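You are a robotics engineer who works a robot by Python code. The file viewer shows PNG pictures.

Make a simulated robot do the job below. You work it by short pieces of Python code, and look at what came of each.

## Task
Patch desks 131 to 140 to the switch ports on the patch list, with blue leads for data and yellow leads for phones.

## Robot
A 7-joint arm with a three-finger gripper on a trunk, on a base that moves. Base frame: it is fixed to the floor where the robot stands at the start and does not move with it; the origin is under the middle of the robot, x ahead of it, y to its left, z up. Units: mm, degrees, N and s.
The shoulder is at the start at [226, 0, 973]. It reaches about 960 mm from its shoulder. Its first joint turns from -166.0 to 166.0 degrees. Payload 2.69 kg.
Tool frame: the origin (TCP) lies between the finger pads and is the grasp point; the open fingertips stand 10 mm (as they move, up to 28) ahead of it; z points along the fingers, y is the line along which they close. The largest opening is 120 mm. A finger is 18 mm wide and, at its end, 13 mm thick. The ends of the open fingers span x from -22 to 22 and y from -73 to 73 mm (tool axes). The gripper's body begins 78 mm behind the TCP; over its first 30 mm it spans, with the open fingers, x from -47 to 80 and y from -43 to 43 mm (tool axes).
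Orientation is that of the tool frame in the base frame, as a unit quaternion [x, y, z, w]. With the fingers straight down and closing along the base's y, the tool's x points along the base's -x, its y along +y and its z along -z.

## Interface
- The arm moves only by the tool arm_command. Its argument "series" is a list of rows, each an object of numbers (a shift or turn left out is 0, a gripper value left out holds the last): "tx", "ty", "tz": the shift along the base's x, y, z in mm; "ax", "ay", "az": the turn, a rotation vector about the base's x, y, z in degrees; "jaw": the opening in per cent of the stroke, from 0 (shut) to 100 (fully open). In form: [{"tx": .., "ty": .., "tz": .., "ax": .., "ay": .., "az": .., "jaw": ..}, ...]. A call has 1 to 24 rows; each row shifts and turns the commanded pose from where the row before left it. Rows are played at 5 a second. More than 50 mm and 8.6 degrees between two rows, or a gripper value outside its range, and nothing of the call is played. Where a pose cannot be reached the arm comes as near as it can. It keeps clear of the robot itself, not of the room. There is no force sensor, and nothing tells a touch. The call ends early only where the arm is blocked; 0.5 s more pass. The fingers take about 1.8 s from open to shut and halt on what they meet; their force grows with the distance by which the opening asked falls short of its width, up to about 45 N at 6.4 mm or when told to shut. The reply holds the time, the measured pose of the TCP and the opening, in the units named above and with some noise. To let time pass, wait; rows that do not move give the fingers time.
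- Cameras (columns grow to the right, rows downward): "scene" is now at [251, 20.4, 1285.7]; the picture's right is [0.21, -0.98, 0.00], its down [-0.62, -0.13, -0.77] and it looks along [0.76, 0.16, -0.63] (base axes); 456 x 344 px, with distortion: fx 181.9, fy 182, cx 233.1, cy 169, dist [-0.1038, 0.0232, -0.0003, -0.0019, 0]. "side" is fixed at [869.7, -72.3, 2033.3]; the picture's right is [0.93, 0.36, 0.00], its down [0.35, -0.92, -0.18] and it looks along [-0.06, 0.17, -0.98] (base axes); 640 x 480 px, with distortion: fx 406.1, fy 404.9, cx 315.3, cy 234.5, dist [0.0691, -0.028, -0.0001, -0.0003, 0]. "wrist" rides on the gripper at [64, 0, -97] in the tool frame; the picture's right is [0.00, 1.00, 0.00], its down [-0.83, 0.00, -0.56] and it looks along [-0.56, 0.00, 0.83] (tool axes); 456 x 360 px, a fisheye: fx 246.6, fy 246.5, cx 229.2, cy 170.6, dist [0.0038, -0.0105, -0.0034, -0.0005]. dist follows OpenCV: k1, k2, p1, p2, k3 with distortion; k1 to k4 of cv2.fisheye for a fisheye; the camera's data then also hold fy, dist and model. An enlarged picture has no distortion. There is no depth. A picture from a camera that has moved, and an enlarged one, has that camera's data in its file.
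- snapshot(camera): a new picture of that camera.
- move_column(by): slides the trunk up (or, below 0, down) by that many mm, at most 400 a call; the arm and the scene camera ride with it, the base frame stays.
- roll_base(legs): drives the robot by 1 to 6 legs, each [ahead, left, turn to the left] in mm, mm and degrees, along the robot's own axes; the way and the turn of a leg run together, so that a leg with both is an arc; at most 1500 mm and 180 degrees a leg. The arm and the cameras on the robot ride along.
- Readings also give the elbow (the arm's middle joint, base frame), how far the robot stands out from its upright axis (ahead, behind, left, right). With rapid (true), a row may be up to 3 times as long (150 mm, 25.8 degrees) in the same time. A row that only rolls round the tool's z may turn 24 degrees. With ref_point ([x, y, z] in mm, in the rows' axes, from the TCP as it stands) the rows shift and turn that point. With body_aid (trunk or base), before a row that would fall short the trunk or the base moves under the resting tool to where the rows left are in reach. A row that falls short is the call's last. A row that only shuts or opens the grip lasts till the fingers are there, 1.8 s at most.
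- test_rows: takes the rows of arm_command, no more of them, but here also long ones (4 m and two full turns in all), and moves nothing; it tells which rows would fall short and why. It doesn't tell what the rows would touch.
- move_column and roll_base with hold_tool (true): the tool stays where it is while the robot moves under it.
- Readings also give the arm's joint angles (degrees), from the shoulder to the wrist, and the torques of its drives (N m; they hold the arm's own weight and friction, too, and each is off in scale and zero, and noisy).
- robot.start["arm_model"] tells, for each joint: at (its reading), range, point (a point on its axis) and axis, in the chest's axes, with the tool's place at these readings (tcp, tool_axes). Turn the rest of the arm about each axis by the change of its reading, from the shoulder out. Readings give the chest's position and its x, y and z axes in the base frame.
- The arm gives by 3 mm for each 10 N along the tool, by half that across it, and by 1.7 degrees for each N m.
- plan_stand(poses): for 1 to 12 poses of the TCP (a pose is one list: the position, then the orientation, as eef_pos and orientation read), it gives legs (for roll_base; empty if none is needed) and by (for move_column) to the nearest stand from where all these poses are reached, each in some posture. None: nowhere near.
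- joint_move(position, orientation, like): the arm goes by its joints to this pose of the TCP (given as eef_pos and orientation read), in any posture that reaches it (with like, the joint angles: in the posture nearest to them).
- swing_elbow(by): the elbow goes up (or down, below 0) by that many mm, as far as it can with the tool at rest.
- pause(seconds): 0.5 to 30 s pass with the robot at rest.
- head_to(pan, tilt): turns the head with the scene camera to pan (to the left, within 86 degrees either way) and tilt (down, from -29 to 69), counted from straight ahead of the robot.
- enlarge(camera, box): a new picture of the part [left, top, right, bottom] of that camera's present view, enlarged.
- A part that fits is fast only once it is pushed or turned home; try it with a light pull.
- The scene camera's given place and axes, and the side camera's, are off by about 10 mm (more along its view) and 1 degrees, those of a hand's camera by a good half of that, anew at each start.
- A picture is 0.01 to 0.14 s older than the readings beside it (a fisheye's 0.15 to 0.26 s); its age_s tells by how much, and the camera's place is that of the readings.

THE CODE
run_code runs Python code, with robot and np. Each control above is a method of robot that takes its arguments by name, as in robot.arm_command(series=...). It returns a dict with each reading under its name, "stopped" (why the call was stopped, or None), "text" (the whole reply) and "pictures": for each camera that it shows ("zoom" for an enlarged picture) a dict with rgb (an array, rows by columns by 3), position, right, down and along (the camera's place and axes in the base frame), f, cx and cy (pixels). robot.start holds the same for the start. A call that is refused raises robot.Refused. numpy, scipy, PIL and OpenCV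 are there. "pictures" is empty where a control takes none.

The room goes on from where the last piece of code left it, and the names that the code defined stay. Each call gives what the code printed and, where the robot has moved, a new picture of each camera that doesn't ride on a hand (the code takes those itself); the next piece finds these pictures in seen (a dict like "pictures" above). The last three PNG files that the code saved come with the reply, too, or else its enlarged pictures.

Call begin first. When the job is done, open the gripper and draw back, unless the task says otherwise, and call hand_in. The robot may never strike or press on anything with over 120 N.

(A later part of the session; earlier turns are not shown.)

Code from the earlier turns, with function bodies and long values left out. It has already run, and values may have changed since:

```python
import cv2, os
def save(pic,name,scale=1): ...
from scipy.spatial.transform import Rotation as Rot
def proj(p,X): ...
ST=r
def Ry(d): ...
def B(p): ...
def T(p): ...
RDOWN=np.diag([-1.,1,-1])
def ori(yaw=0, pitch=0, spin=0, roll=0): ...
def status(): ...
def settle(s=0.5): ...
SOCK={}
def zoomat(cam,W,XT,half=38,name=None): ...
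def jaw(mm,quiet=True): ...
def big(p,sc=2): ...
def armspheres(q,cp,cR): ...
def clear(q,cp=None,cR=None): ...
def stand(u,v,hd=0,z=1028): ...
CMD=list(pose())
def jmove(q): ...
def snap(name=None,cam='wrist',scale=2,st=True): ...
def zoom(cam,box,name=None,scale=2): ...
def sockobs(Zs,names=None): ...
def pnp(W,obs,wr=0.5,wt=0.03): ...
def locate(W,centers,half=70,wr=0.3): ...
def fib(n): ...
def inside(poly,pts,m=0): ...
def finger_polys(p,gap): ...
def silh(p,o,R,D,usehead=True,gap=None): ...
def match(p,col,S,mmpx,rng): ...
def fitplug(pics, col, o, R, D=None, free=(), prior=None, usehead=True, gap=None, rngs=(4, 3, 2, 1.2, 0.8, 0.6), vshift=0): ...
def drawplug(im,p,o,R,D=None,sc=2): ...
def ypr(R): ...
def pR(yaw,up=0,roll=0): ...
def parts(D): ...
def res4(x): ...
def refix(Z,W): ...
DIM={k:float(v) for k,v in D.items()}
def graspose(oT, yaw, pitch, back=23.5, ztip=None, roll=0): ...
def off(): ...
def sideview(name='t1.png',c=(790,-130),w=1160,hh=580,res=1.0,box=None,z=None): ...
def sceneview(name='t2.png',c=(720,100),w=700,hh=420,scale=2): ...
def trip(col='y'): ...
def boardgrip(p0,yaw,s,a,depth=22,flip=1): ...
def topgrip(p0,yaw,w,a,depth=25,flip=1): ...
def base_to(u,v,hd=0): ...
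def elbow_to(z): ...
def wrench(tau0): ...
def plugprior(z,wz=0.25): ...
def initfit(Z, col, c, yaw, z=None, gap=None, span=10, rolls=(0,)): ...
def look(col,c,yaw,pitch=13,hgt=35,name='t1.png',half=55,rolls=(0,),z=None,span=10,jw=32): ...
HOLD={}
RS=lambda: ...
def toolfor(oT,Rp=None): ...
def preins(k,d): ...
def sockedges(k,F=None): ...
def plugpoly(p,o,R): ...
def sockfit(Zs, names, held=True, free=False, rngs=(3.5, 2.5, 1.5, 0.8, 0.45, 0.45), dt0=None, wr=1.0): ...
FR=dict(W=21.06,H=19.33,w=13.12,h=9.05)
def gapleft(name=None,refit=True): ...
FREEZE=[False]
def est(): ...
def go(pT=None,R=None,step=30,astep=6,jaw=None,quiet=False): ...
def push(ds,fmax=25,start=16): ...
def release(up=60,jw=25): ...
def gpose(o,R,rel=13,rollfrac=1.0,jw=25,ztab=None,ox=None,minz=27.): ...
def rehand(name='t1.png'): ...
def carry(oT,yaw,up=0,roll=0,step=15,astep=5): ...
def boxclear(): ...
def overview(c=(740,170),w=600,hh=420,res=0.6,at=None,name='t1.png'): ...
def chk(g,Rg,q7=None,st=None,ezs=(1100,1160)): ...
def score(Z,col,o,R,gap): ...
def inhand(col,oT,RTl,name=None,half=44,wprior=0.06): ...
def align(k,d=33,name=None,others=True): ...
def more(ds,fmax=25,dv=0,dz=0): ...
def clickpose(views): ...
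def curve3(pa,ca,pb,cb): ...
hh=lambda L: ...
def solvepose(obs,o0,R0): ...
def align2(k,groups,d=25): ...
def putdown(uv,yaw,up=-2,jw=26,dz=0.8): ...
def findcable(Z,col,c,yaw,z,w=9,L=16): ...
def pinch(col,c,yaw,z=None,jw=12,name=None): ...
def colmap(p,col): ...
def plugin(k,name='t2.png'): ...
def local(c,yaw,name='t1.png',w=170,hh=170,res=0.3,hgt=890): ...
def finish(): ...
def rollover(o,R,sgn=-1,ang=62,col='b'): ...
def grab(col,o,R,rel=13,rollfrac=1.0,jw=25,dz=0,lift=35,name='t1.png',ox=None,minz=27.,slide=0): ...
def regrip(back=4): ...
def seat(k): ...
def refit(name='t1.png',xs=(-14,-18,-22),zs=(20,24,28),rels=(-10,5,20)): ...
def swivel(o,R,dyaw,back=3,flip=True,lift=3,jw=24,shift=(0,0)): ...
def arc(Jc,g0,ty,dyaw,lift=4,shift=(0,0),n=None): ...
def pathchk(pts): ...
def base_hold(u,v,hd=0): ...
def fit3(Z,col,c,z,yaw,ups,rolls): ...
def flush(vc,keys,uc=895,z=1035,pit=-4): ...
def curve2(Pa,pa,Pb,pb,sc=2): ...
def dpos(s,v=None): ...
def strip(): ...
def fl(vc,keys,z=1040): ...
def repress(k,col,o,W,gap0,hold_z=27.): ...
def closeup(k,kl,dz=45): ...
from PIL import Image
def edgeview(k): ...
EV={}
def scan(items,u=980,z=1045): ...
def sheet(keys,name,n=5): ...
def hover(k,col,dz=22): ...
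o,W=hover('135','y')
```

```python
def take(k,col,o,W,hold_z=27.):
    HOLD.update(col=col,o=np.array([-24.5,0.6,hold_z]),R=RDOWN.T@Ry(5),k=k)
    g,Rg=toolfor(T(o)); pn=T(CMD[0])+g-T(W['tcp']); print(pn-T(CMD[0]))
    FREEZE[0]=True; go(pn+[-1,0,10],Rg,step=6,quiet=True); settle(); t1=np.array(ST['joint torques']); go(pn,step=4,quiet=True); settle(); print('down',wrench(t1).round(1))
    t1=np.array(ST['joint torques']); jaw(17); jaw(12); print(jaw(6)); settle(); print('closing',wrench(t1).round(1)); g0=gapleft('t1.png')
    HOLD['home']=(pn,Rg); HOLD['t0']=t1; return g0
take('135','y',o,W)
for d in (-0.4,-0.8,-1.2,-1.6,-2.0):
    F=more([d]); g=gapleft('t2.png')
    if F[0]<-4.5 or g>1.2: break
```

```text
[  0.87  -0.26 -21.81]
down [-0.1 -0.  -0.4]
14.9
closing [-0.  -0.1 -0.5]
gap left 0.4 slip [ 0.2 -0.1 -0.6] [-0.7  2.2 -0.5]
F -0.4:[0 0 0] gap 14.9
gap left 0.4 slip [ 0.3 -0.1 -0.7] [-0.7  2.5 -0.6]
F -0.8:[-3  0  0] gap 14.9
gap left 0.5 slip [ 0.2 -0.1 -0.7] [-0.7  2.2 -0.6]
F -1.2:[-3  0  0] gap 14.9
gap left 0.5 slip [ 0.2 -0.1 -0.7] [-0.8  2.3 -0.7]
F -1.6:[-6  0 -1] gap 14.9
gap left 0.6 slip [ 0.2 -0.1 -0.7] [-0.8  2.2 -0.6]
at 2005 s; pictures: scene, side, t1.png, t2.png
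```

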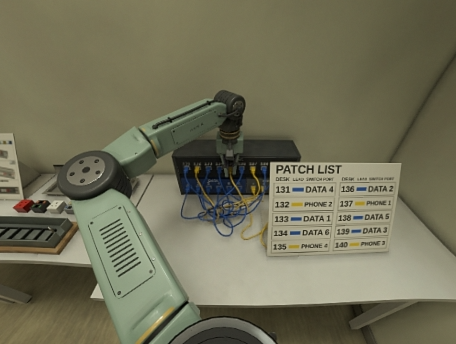

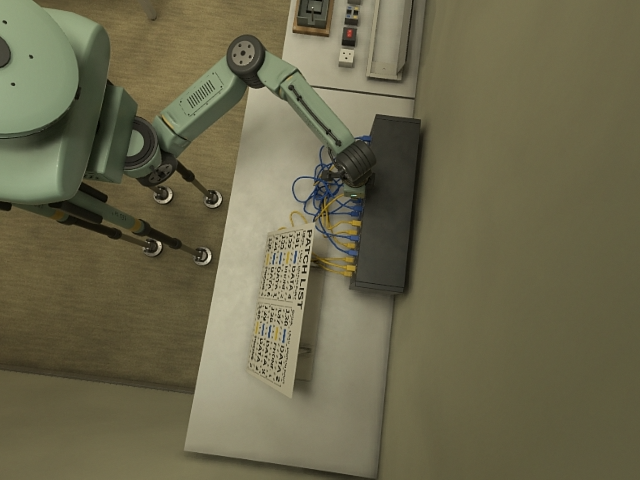

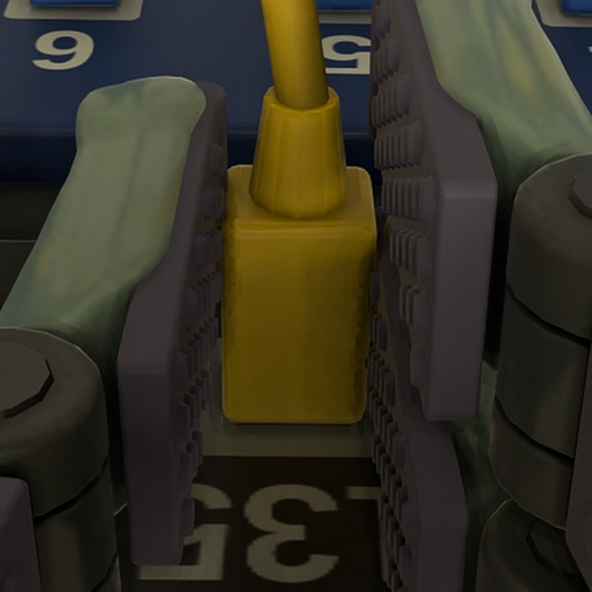

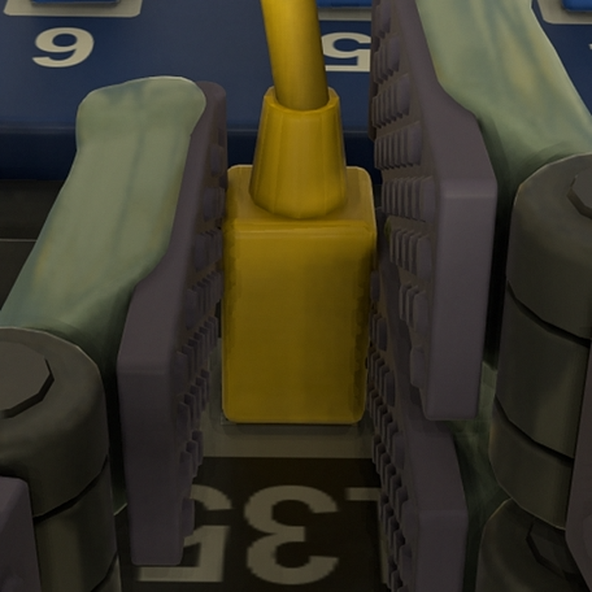

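```python
for d in (-0.6,0,0.7,1.4,2.1,2.8,3.5,4.2):
    F=more([d]); g=gapleft('t2.png')
    if F[0]>12: break
more([1.5,0.3]); gapleft('t1.png')
```

```text
F -0.6:[-3  0  0] gap 14.9
gap left 0.6 slip [ 0.2 -0.1 -0.6] [-0.7  2.1 -0.5]
F 0:[ 0  0 -1] gap 14.9
gap left 0.5 slip [ 0.2 -0.1 -0.7] [-0.7  2.2 -0.4]
F 0.7:[3 0 0] gap 14.9
gap left 0.5 slip [ 0.2 -0.1 -0.6] [-0.7  2.1 -0.5]
F 1.4:[3 0 0] gap 14.9
gap left 0.5 slip [ 0.2 -0.1 -0.7] [-0.7  2.3 -0.6]
F 2.1:[ 6 -1  0] gap 14.9
gap left 0.4 slip [ 0.2 -0.1 -0.7] [-0.8  2.4 -0.6]
F 2.8:[ 8 -1 -1] gap 14.9
gap left 0.3 slip [ 0.2 -0.1 -0.6] [-0.7  2.1 -0.5]
F 3.5:[ 8 -1 -2] gap 14.9
gap left 0.2 slip [ 0.2 -0.1 -0.7] [-0.7  2.4 -0.4]
F 4.2:[11 -1 -2] gap 14.9
gap left 0.1 slip [ 0.2 -0.1 -0.6] [-0.7  2.5 -0.4]
F 1.5:[ 6 -1 -2] 0.3:[1 0 0] gap 14.9
gap left 0.1 slip [ 0.2 -0.1 -0.7] [-0.7  2.1 -0.4]
at 2018 s; pictures: scene, side, t2.png, t1.png
```

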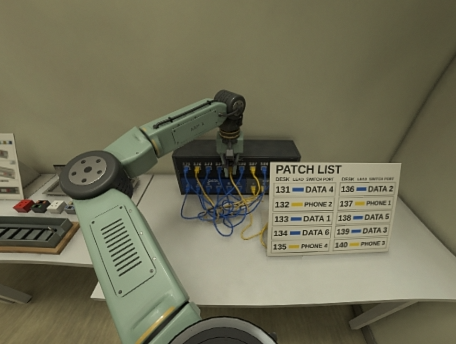

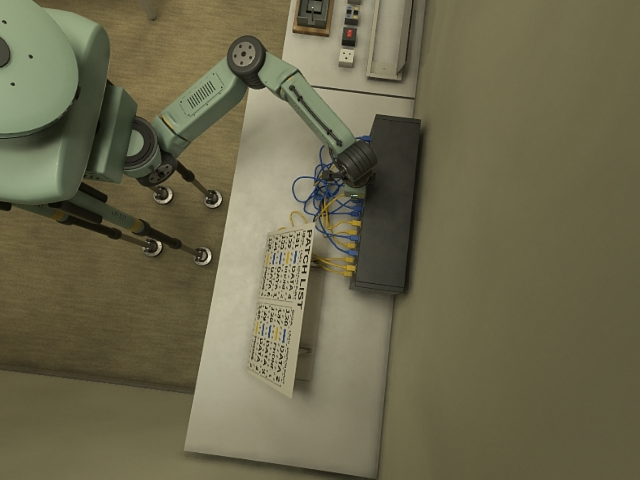

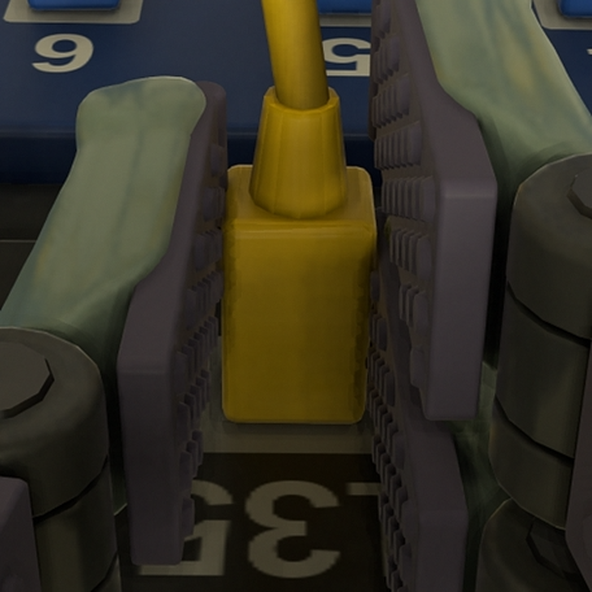

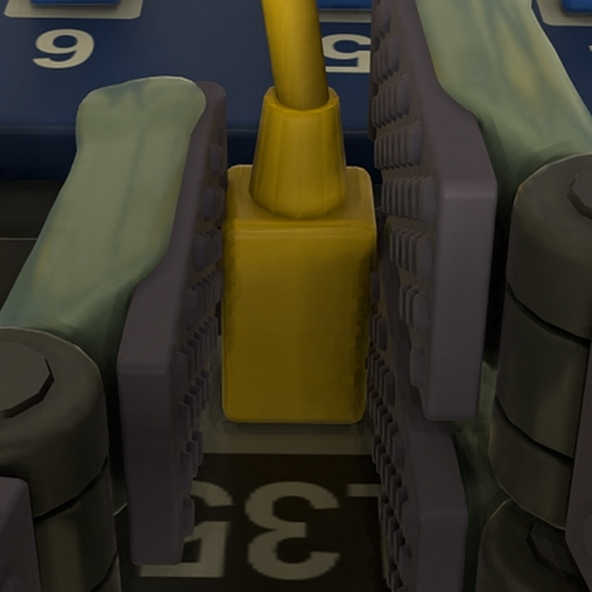

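```python
release(); 
go([880,40,1040],ori(0,0),quiet=True); jaw(120)
go([850,40,1050],ori(0,-20),quiet=True); print(clear(ST['joint angles']))
Wa=snap(); print(T(Wa['position']))
Za=zoomat('wrist',Wa,np.array([840,-60,870]),85); save(Za,'t1.png',2)
```

```text
{'board': 108, 'rack': 99, 'table': 250, 'wall': 102}
[ 822.99   38.09 1159.61]
at 2025 s; pictures: scene, side, t1.png
```

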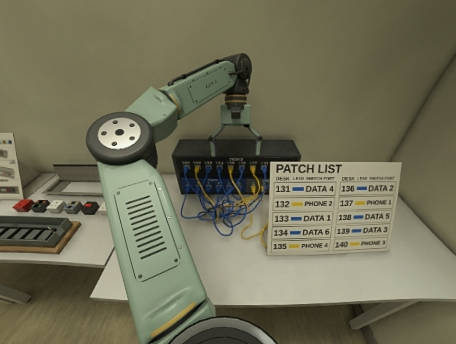

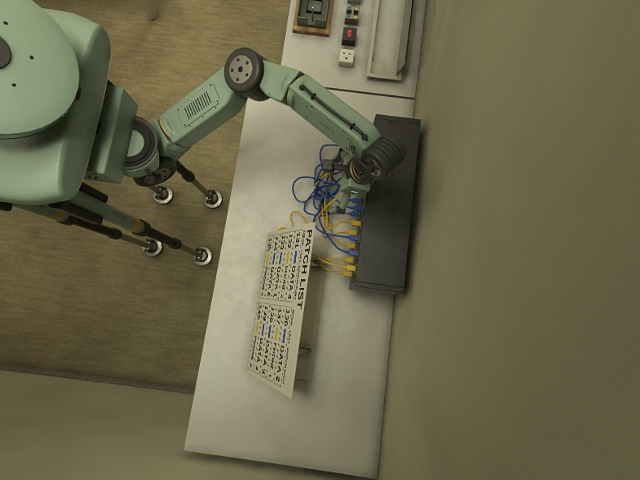

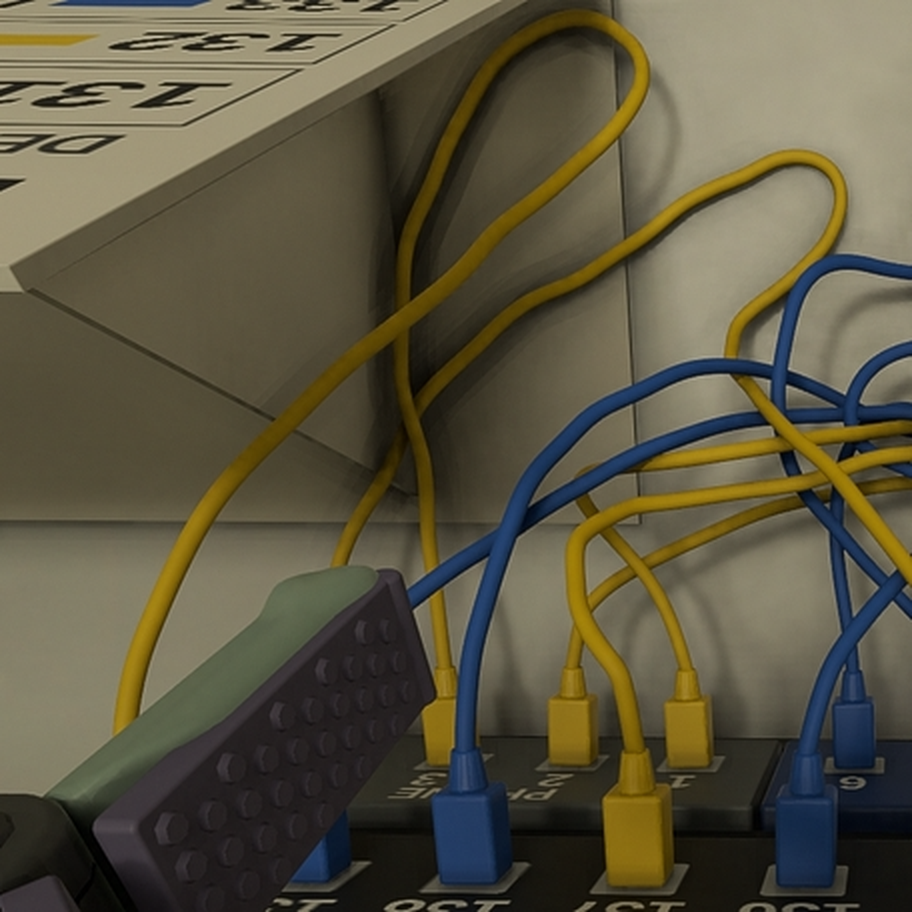

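```python
def mosaic(W,c,w,h,res,zplane,half=38,name=None):
    # stitch enlarged wrist pictures on a level plane; picture right = -v, down = -u (as seen from the robot)
    xs=(np.arange(int(w/res))+0.5)*res-w/2; ys=(np.arange(int(h/res))+0.5)*res-h/2
    X,Y=np.meshgrid(xs,ys); P=np.array([c[0],c[1],zplane])+X[...,None]*np.array([0,-1,0.])+Y[...,None]*np.array([-1,0,0.])
    PB=B(P.reshape(-1,3)); uv=proj(W,PB); lo=uv.min(0); hi=uv.max(0)
    acc=np.zeros((len(ys),len(xs),3)); wt=np.zeros((len(ys),len(xs)))
    Hh,Ww=W['rgb'].shape[:2]; lo=np.maximum(lo,0); hi=np.minimum(hi,[Ww,Hh])
    nx=int(np.ceil((hi[0]-lo[0])/(1.6*half))); ny=int(np.ceil((hi[1]-lo[1])/(1.6*half)))
    for i in range(nx):
        for j in range(ny):
            x=int(np.clip(lo[0]+(i+.5)*(hi[0]-lo[0])/nx,half,Ww-half)); y=int(np.clip(lo[1]+(j+.5)*(hi[1]-lo[1])/ny,half,Hh-half))
            Z=zoom('wrist',[x-half,y-half,x+half,y+half]); m=proj(Z,PB).reshape(len(ys),len(xs),2).astype(np.float32); n=Z['rgb'].shape[0]
            im=cv2.remap(np.asarray(Z['rgb']).astype(np.uint8),m[...,0],m[...,1],cv2.INTER_CUBIC)
            ww=np.clip(np.minimum(np.minimum(m[...,0],n-1-m[...,0]),np.minimum(m[...,1],n-1-m[...,1])),0,None)**3
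            acc+=im*ww[...,None]; wt+=ww
    out=(acc/np.maximum(wt,1e-6)[...,None]); out=(255*(out/255)**0.75).clip(0,255).astype(np.uint8)
    if name: Image.fromarray(out).save(name)
    return out
go([800,110,1050],ori(0,-20),quiet=True); print(clear(ST['joint angles']))
Wb=snap(); print(T(Wb['position']))
Mb=mosaic(Wb,(830,80),400,300,0.28,800,half=55,name='t1.png')
```

```text
{'board': 150, 'rack': 122, 'table': 258, 'wall': 151}
[ 774.35  108.23 1159.71]
at 2027 s; pictures: scene, side, t1.png
```

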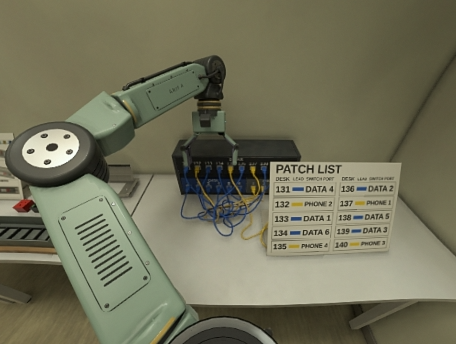

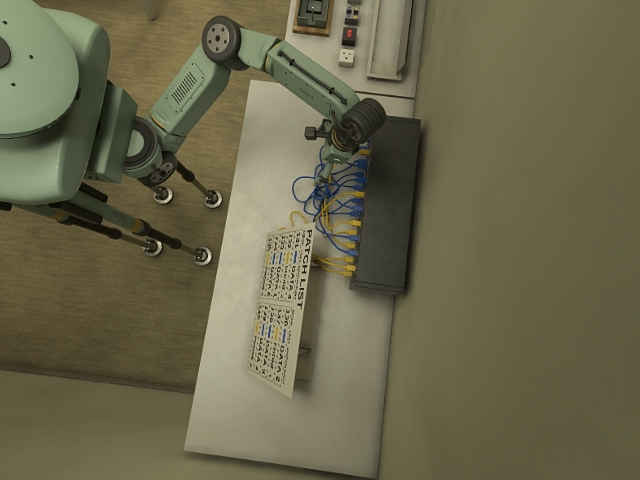

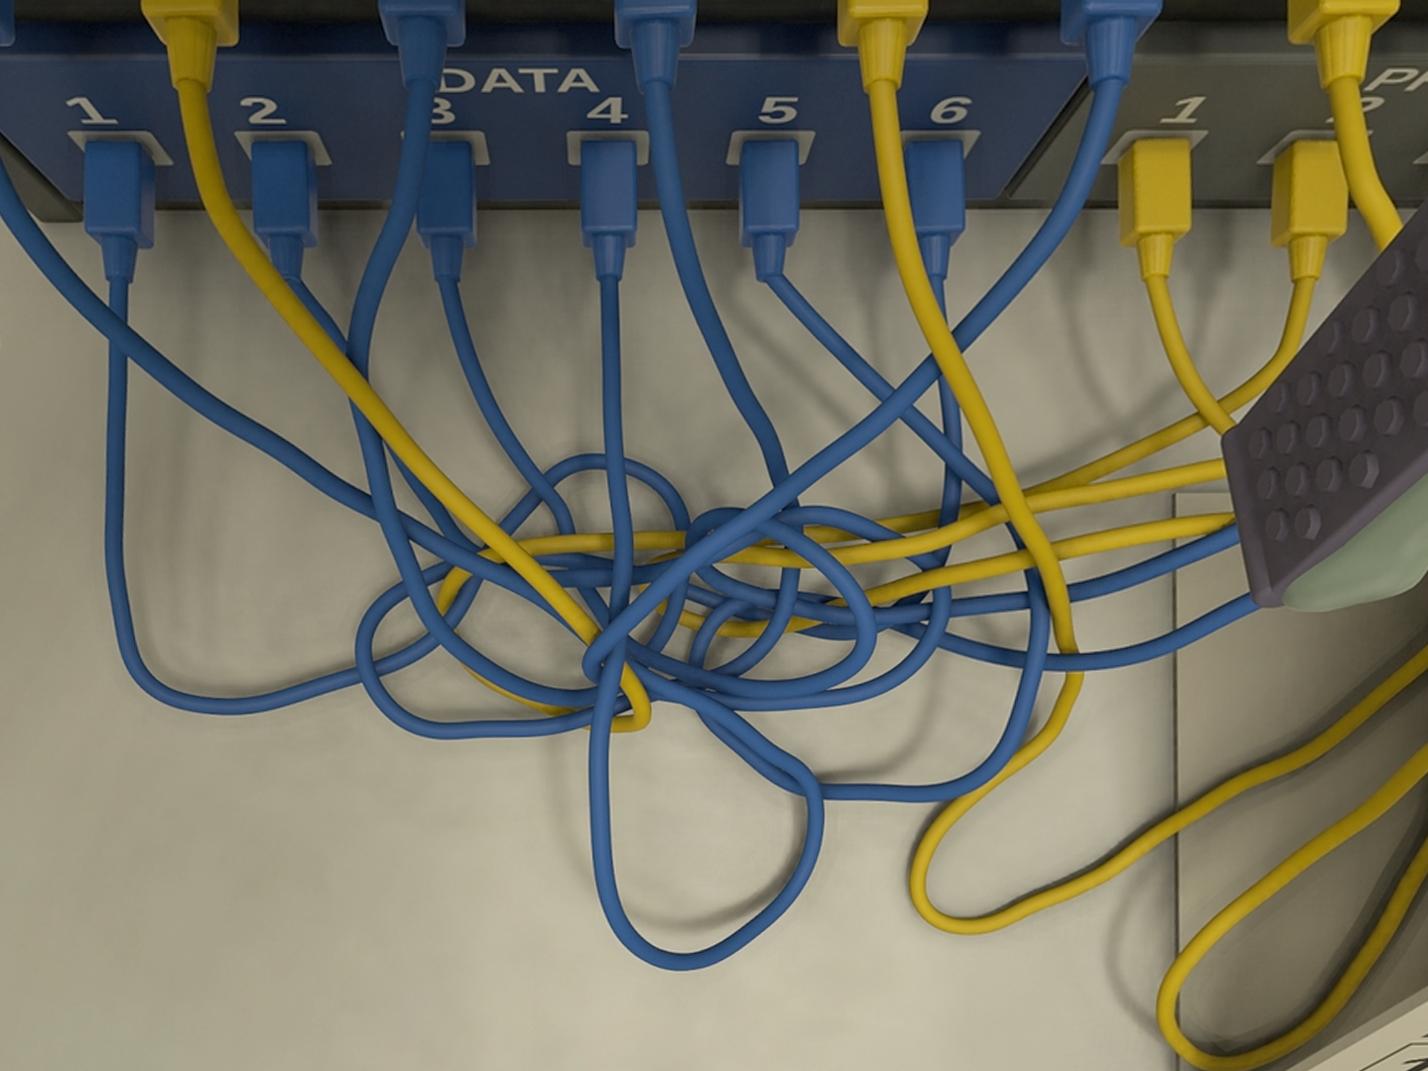

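```python
Mc=mosaic(Wb,(812,85),210,110,0.145,800,half=34,name='t1.png')
go([770,100,1000],ori(0,5),quiet=True); print(clear(ST['joint angles']))
Wc=snap(); print(T(Wc['position']))
Md=mosaic(Wc,(815,85),220,130,0.15,800,half=36,name='t2.png')
```

```text
{'board': 125, 'rack': 142, 'table': 255, 'wall': 270}
[ 700.16   96.79 1089.71]
at 2029 s; pictures: scene, side, t1.png, t2.png
```

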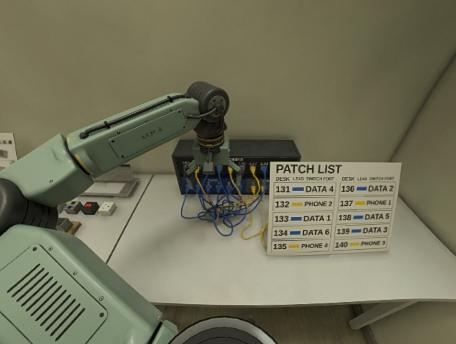

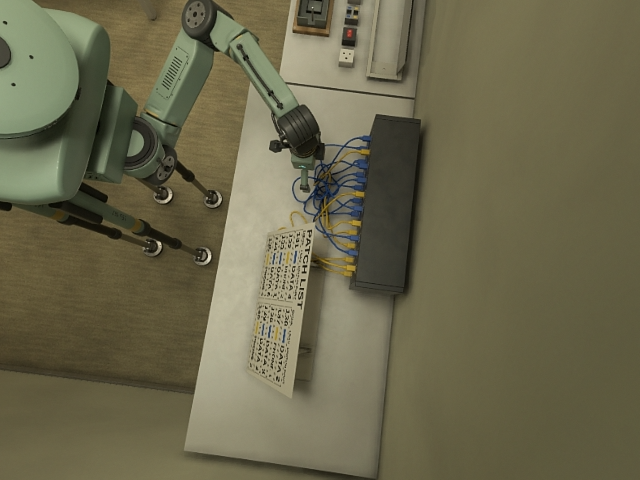

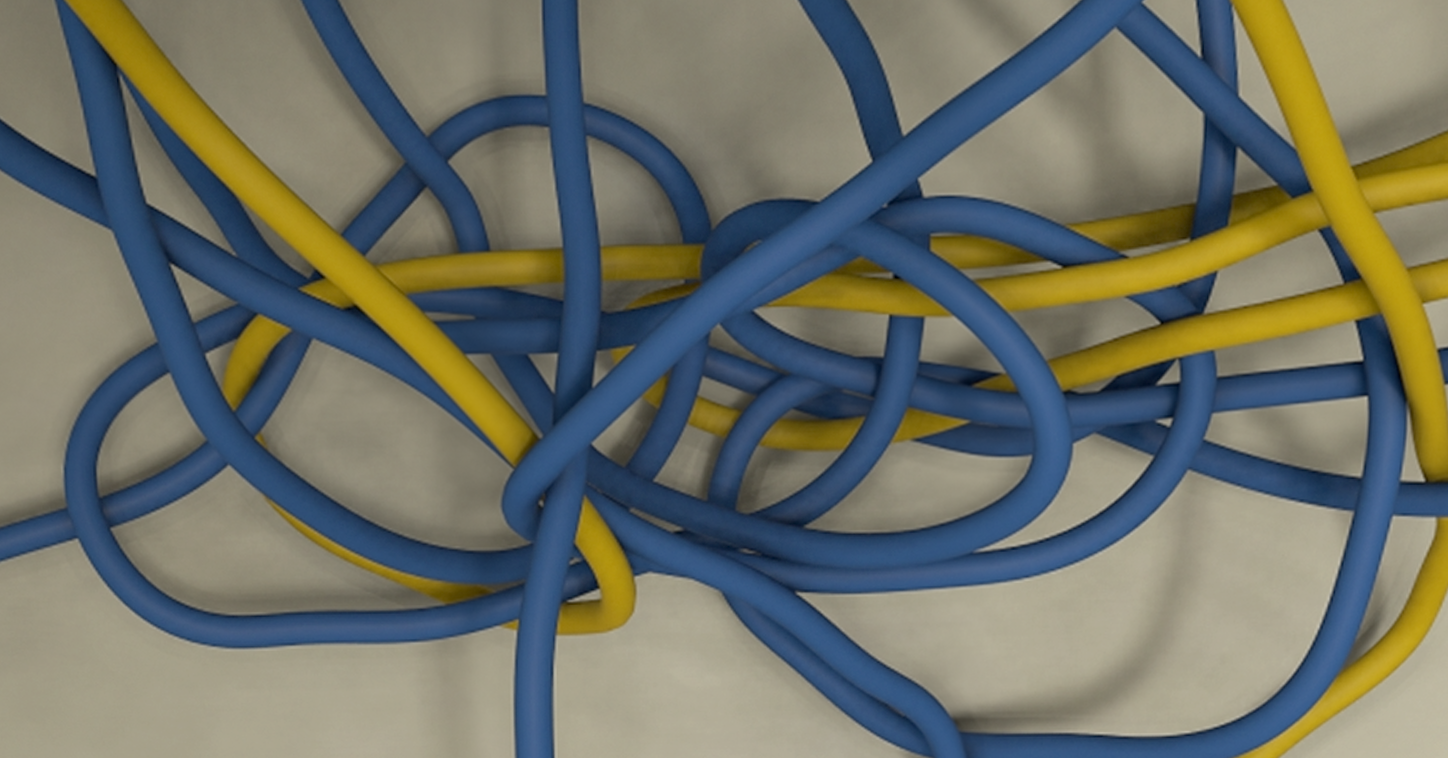

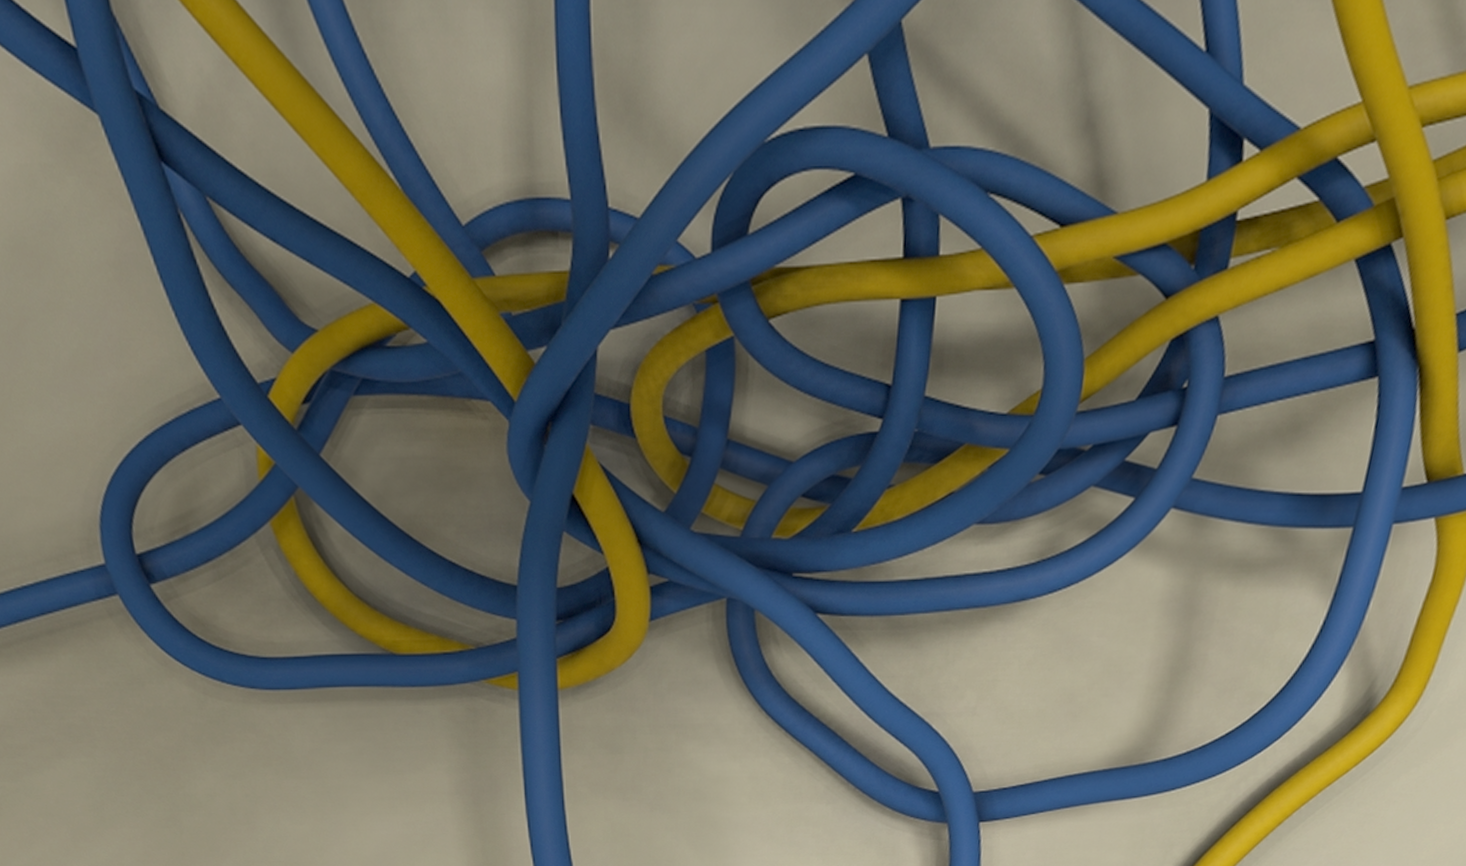

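```python
old=EV['P2'].copy()
go([800,100,1070],ori(0,0),quiet=True); go([930,100,1070],ori(0,0),quiet=True)
scan([(105,['134']),(63,['135']),(21,['136']),(-114,['139','P2'])])
EV['P2old']=old
sheet(['134','135','136','139','P2','P2old'],'t1.png',3)
go([930,-20,1085],ori(0,0),quiet=True); go([860,80,1120],ori(0,0)); print(clear(ST['joint angles']))
```

```text
t 2040 T [ 856.85   79.74 1120.2 ] err [-3.15 -0.26  0.2 ] [-0.15 -0.33 -0.1 ] gap 119.8 q [ -49  118   72   79 -116 -111  -39] elb [ 583.  265. 1208.]
{'board': 178, 'rack': 173, 'table': 256, 'wall': 172}
at 2040 s; pictures: scene, side, t1.png
```

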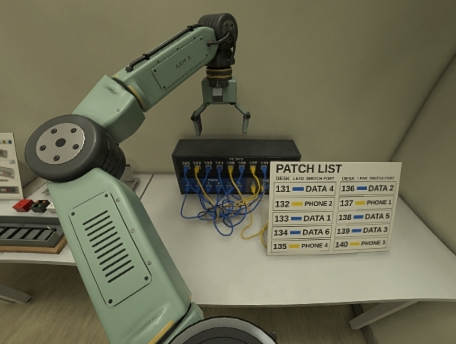

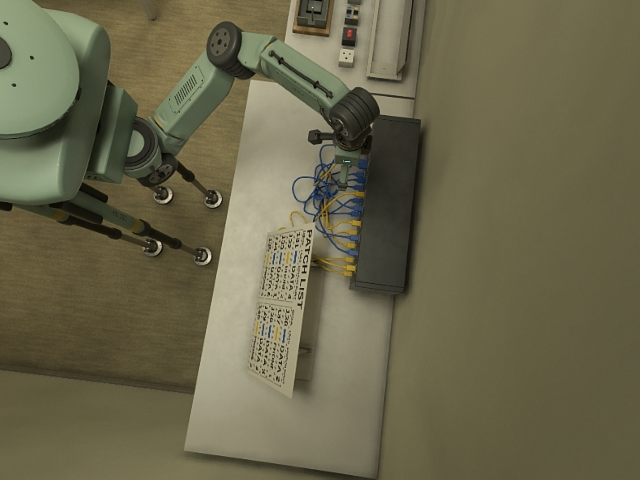

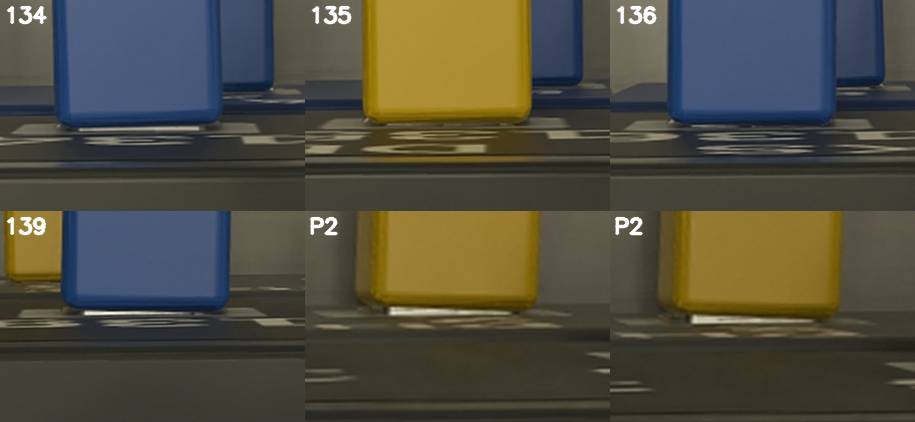

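```python
go([760,120,1120],ori(0,0)); base_to(0,60); settle(2)
print(clear(ST['joint angles']), ST['finger_gap'])
a=zoom('scene',[150,100,400,290],'t1.png',2.5)
```

```text
t 2041 T [ 757.89  117.64 1120.7 ] err [-2.11 -2.36  0.7 ] [-0.05 -0.46 -0.1 ] gap 119.8 q [ -67  116   60   99 -123 -111  -45] elb [ 503.  328. 1205.]
base [ 6.06 61.75] -0.1999999999999993
t 2043 T [ 631.35  128.63 1119.8 ] err [0. 0. 0.] [0. 0. 0.] gap 119.8 q [ -67  116   61   98 -123 -112  -45] elb [ 379.  340. 1204.]
{'board': 257, 'rack': 315, 'table': 330, 'wall': 398} 119.8
at 2045 s; pictures: scene, side, t1.png
```

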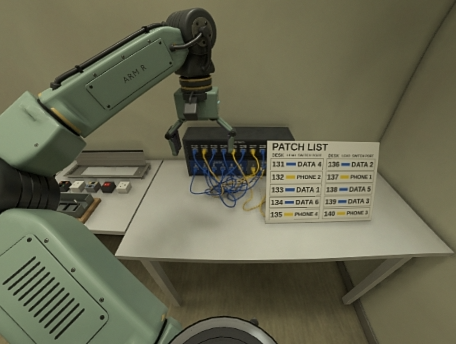

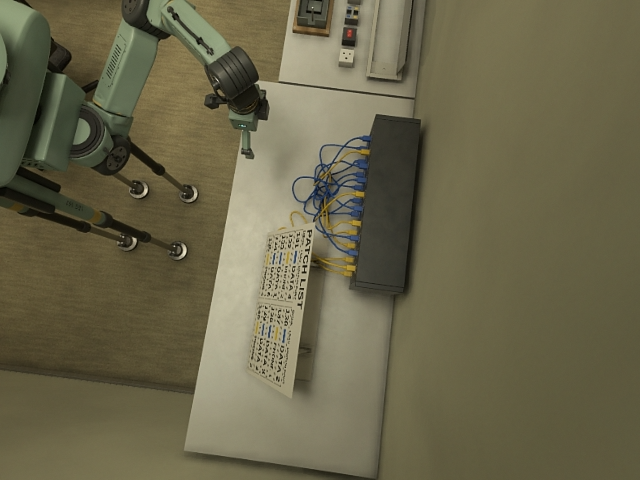

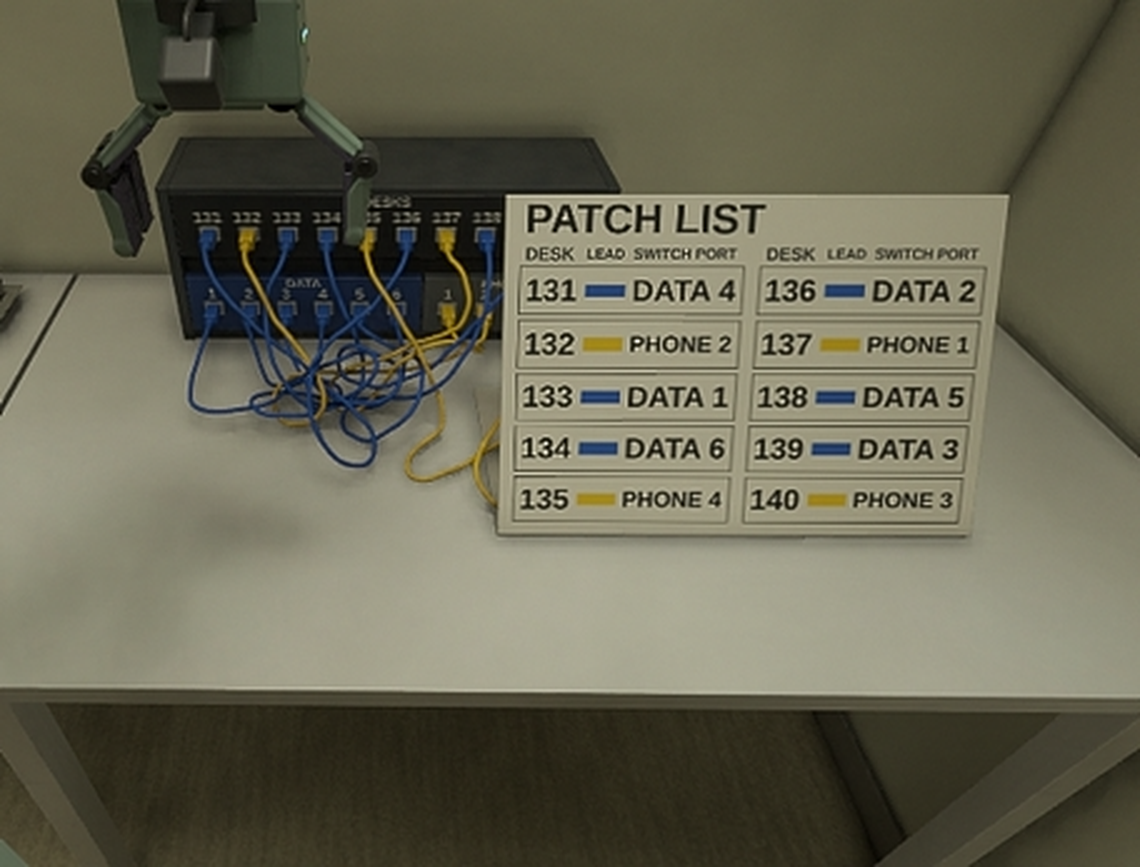

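Request:
hand_in()

```text
Handed in.
```

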